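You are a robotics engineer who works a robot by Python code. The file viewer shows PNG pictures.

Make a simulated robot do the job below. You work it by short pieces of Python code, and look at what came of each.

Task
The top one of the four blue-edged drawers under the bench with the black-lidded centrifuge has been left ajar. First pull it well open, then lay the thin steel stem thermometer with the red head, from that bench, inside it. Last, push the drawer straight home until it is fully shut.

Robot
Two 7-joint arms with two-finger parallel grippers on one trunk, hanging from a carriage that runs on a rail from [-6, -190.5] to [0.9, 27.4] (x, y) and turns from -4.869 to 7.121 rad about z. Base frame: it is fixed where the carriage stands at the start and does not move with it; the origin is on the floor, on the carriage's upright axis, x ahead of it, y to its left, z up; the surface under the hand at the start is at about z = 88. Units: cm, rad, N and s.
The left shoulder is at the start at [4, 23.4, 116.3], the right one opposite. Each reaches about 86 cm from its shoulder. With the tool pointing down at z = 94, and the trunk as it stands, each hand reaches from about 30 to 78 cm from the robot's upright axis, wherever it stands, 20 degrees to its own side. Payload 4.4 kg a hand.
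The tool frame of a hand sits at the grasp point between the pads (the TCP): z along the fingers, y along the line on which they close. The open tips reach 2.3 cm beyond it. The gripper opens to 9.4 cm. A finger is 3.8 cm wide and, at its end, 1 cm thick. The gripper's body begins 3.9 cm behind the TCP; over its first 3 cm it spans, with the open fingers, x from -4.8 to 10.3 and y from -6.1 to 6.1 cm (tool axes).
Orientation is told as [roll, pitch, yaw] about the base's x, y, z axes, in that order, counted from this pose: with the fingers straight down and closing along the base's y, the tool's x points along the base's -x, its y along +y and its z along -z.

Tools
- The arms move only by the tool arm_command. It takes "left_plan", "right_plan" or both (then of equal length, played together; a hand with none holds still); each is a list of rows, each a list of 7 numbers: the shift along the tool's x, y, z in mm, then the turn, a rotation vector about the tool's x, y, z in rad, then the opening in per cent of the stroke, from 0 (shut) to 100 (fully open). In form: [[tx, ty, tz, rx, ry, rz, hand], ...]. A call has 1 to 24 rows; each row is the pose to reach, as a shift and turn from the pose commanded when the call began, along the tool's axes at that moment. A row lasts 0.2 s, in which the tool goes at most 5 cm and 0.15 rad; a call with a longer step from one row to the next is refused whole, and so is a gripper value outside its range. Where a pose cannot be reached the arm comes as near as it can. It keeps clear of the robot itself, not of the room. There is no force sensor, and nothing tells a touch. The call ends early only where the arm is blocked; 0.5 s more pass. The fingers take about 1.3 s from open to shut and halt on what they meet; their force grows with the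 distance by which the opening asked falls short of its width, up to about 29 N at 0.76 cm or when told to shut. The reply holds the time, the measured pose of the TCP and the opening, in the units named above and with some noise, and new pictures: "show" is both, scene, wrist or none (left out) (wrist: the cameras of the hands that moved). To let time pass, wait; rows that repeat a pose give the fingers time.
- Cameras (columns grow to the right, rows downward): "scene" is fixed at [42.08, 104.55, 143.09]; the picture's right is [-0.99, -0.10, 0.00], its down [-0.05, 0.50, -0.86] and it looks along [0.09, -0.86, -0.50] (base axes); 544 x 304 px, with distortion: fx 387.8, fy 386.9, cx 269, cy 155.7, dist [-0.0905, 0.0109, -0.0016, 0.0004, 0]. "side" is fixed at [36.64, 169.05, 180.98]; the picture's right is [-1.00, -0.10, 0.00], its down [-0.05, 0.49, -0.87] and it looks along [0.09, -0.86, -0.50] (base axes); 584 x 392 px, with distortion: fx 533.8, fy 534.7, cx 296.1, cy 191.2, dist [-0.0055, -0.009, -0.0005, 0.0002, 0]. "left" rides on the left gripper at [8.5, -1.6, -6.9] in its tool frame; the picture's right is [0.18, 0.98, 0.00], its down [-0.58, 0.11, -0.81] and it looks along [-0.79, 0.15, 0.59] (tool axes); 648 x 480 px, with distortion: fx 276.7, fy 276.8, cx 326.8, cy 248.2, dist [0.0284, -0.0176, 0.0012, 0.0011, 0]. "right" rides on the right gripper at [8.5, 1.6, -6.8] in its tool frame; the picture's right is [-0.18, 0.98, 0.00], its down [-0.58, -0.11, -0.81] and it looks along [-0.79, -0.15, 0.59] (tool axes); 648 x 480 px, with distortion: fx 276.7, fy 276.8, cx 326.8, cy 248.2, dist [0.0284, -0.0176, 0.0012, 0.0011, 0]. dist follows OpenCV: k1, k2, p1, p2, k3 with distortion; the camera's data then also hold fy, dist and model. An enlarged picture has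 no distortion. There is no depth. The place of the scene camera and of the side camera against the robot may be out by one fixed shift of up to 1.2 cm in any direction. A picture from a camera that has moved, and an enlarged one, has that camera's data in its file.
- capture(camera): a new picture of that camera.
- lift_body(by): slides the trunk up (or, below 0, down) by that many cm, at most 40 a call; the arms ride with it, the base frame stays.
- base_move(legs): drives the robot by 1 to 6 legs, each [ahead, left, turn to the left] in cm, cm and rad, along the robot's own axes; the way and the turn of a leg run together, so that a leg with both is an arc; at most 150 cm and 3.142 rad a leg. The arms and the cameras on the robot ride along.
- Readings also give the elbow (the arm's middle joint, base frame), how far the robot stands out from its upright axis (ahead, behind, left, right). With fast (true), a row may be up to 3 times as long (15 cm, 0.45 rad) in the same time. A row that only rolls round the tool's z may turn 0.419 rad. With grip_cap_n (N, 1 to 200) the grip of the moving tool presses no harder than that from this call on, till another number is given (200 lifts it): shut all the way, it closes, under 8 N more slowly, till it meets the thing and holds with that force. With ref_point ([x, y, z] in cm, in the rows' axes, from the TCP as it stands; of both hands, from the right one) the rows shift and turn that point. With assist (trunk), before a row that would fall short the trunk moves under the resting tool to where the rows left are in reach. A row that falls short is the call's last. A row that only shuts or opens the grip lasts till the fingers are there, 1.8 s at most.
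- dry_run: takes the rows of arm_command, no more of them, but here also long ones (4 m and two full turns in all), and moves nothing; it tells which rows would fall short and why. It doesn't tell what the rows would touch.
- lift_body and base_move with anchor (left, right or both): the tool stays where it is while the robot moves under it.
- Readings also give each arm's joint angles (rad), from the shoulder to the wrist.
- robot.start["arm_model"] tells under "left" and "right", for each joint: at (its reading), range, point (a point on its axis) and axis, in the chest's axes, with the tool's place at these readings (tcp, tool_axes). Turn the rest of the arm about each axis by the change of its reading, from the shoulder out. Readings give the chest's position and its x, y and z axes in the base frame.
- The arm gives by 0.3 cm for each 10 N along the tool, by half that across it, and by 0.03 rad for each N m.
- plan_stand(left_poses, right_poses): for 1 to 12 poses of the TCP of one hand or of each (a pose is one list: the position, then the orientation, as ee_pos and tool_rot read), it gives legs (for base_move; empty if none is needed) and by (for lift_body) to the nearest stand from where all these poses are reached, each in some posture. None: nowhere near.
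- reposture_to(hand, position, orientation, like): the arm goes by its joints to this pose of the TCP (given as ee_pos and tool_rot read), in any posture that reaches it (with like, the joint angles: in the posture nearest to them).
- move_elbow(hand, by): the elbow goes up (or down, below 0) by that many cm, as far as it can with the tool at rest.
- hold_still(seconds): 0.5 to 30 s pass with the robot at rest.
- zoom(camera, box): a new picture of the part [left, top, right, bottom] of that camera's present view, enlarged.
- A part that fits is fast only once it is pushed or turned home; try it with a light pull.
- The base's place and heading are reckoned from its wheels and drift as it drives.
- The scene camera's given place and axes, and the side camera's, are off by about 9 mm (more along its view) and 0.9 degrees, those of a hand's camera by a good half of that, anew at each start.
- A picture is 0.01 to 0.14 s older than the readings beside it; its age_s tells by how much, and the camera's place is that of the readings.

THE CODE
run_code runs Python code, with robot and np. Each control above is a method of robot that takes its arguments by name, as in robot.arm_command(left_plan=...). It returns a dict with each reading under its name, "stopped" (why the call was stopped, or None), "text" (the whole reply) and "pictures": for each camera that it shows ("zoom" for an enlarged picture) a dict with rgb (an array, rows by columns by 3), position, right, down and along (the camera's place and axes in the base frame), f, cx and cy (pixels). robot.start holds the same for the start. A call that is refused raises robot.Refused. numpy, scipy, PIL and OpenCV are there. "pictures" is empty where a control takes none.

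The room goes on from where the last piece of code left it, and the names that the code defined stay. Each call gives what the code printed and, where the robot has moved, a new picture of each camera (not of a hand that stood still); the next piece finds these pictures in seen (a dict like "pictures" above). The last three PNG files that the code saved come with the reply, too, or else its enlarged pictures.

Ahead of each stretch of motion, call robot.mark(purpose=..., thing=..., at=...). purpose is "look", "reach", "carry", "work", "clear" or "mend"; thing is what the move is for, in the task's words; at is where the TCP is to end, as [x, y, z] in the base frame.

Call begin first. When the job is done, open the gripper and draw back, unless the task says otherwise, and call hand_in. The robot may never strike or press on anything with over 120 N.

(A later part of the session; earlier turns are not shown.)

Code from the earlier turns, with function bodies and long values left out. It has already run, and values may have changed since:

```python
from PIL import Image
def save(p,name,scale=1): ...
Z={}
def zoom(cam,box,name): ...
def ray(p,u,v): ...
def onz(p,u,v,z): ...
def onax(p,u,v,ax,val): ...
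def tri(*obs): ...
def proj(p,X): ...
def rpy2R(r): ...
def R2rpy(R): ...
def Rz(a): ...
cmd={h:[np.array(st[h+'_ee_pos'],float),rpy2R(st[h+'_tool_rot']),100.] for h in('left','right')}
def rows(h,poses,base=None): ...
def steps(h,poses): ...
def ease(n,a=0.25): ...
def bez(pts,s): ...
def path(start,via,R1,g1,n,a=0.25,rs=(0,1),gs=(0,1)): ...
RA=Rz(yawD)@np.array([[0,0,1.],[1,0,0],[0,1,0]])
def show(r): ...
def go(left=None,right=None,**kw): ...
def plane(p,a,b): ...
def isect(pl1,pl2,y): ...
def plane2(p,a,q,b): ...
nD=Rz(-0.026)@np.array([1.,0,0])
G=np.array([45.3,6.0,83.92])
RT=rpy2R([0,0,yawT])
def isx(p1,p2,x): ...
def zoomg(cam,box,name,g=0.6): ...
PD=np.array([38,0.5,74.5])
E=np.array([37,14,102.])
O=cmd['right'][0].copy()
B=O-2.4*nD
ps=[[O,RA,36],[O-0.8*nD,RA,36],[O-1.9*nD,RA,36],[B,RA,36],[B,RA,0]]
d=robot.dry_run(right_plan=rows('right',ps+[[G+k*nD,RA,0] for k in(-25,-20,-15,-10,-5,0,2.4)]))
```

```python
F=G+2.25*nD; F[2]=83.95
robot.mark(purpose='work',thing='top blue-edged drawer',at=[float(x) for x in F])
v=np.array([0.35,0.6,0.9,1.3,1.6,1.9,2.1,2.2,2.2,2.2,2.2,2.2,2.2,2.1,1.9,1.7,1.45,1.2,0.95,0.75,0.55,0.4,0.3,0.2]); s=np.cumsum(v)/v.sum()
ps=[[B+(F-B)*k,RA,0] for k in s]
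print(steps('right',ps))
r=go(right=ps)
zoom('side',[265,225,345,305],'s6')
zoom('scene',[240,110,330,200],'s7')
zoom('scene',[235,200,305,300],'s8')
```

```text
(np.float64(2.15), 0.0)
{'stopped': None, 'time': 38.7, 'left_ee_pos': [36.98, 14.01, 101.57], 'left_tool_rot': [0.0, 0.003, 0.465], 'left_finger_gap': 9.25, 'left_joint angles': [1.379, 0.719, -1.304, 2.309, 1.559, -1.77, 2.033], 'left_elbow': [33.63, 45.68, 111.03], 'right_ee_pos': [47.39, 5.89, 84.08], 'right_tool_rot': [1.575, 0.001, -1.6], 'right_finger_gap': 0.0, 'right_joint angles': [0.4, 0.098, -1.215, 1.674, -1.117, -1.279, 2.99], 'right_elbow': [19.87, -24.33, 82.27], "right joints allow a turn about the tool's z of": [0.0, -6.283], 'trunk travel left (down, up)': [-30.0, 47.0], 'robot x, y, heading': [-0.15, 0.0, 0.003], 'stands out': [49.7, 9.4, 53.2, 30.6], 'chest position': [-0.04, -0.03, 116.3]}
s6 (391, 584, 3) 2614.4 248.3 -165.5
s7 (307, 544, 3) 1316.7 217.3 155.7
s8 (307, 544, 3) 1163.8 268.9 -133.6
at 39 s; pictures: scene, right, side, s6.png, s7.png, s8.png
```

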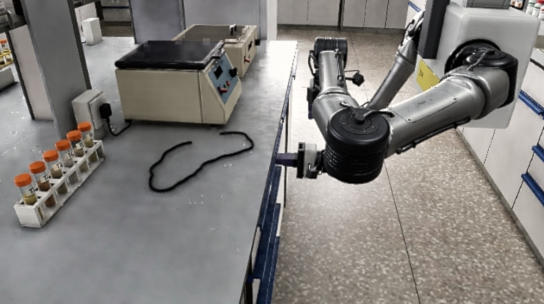

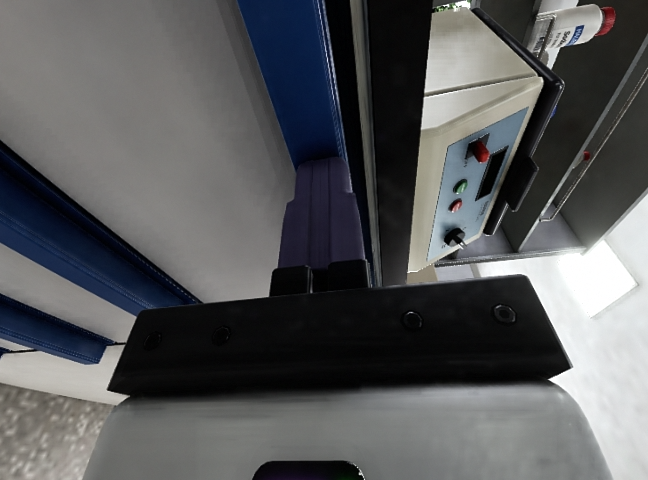

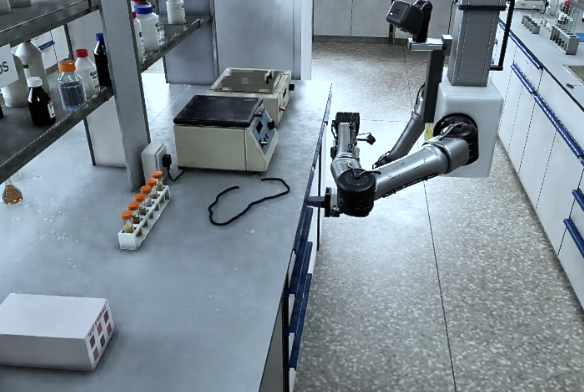

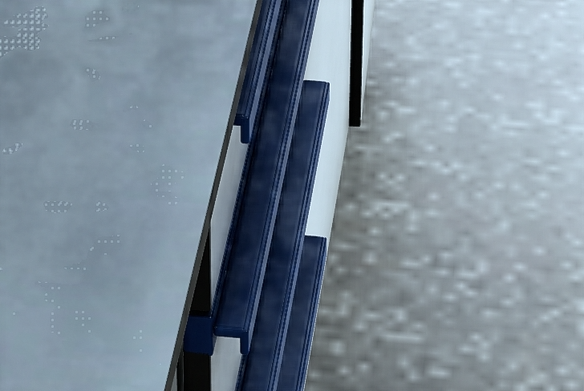

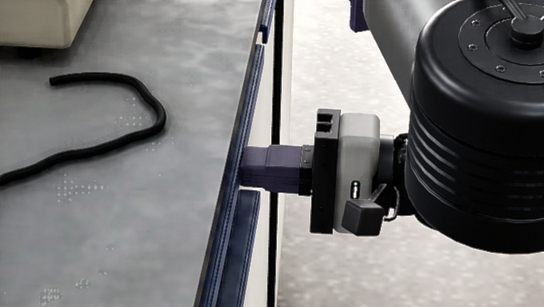

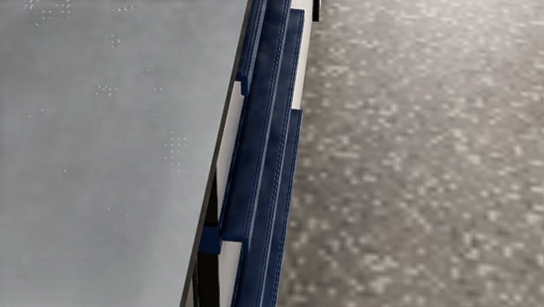

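```python
s6=Z['s6']
for nm,uv in[('1 lip bot',(249,141)),('2 lip bot',(248,352)),('1 panel bottom',(211,311)),('2 panel',(211,360))]: print(nm,onax(s6,*uv,1,36.9).round(2))
p=zoom('side',[275,270,315,310],'s9')
a=np.asarray(p['rgb']).astype(float); Image.fromarray((255*(a/255)**0.55).astype('uint8')).save('s9.png')
p=zoom('scene',[240,255,280,300],'s10')
a=np.asarray(p['rgb']).astype(float); Image.fromarray((255*(a/255)**0.55).astype('uint8')).save('s10.png')
```

```text
1 lip bot [49.73 36.9  82.64]
2 lip bot [49.8  36.9  65.41]
1 panel bottom [52.23 36.9  68.69]
2 panel [52.26 36.9  64.51]
s9 (391, 584, 3) 5218.0 303.0 -769.2
s10 (307, 544, 3) 2557.4 332.2 -661.4
at 39 s; pictures: s9.png, s10.png
```

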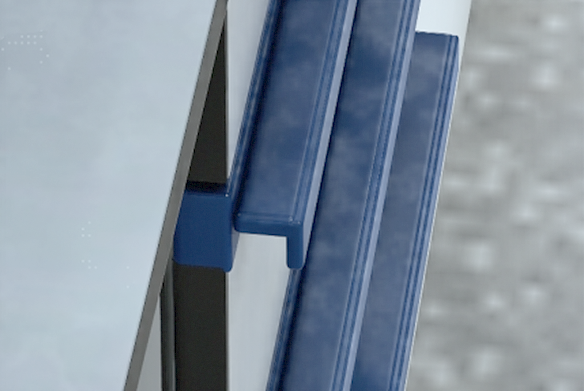

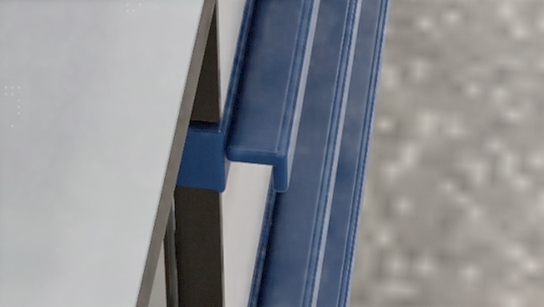

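```python
E2=F-12*nD
robot.mark(purpose='clear',thing='top blue-edged drawer',at=[float(x) for x in E2])
ps=path(cmd['right'],[E2],RA,100,8,a=0.35,gs=(0.15,0.8))
r=go(right=ps)
p=zoom('side',[275,270,315,310],'s11')
a=np.asarray(p['rgb']).astype(float); Image.fromarray((255*(a/255)**0.55).astype('uint8')).save('s11.png')
zoom('side',[265,225,345,305],'s12')
```

```text
{'stopped': None, 'time': 40.6, 'left_ee_pos': [37.07, 13.8, 101.52], 'left_tool_rot': [0.0, 0.001, 0.465], 'left_finger_gap': 9.25, 'left_joint angles': [1.379, 0.719, -1.304, 2.309, 1.557, -1.77, 2.033], 'left_elbow': [33.63, 45.68, 111.03], 'right_ee_pos': [35.56, 6.26, 83.96], 'right_tool_rot': [1.568, 0.0, -1.597], 'right_finger_gap': 9.39, 'right_joint angles': [0.22, 0.126, -1.344, 1.871, -1.286, -1.424, 2.916], 'right_elbow': [12.73, -25.24, 79.94], "right joints allow a turn about the tool's z of": [0.0, -6.109], 'trunk travel left (down, up)': [-30.0, 47.0], 'robot x, y, heading': [-0.15, 0.0, 0.003], 'stands out': [42.2, 9.4, 53.2, 31.8], 'chest position': [-0.02, 0.09, 116.32]}
s11 (391, 584, 3) 5218.0 303.0 -769.2
s12 (391, 584, 3) 2614.4 248.3 -165.5
at 41 s; pictures: scene, right, side, s11.png, s12.png
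```

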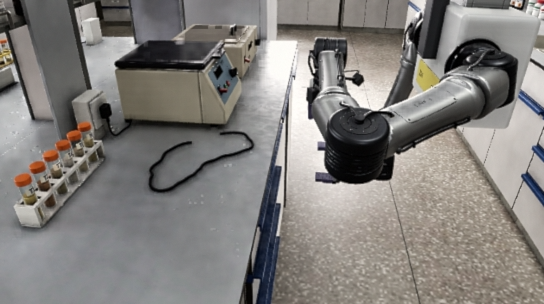

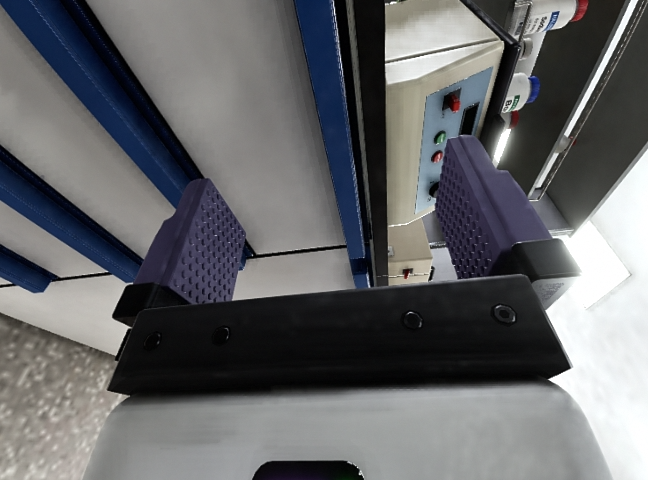

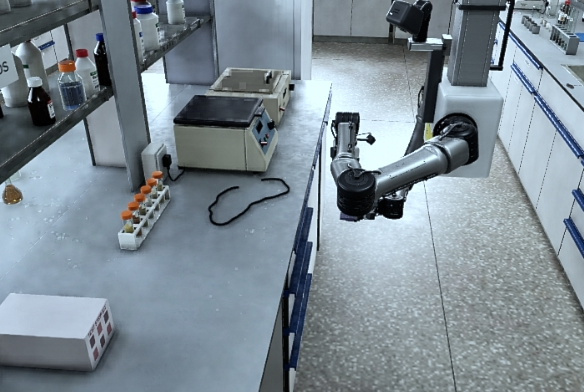

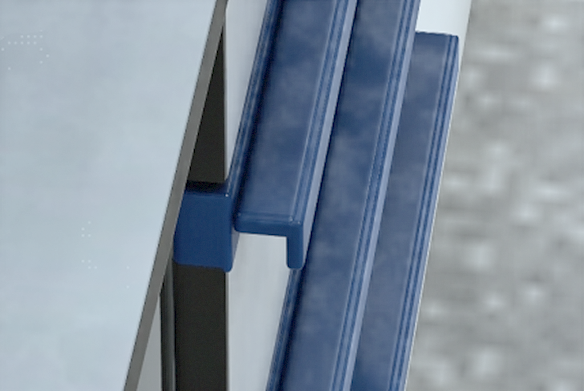

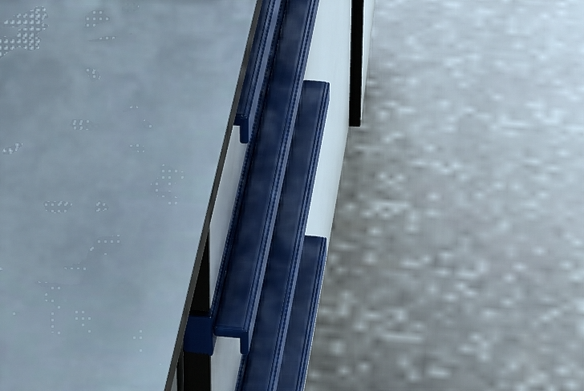

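Request:
hand_in()

```text
Handed in.
```

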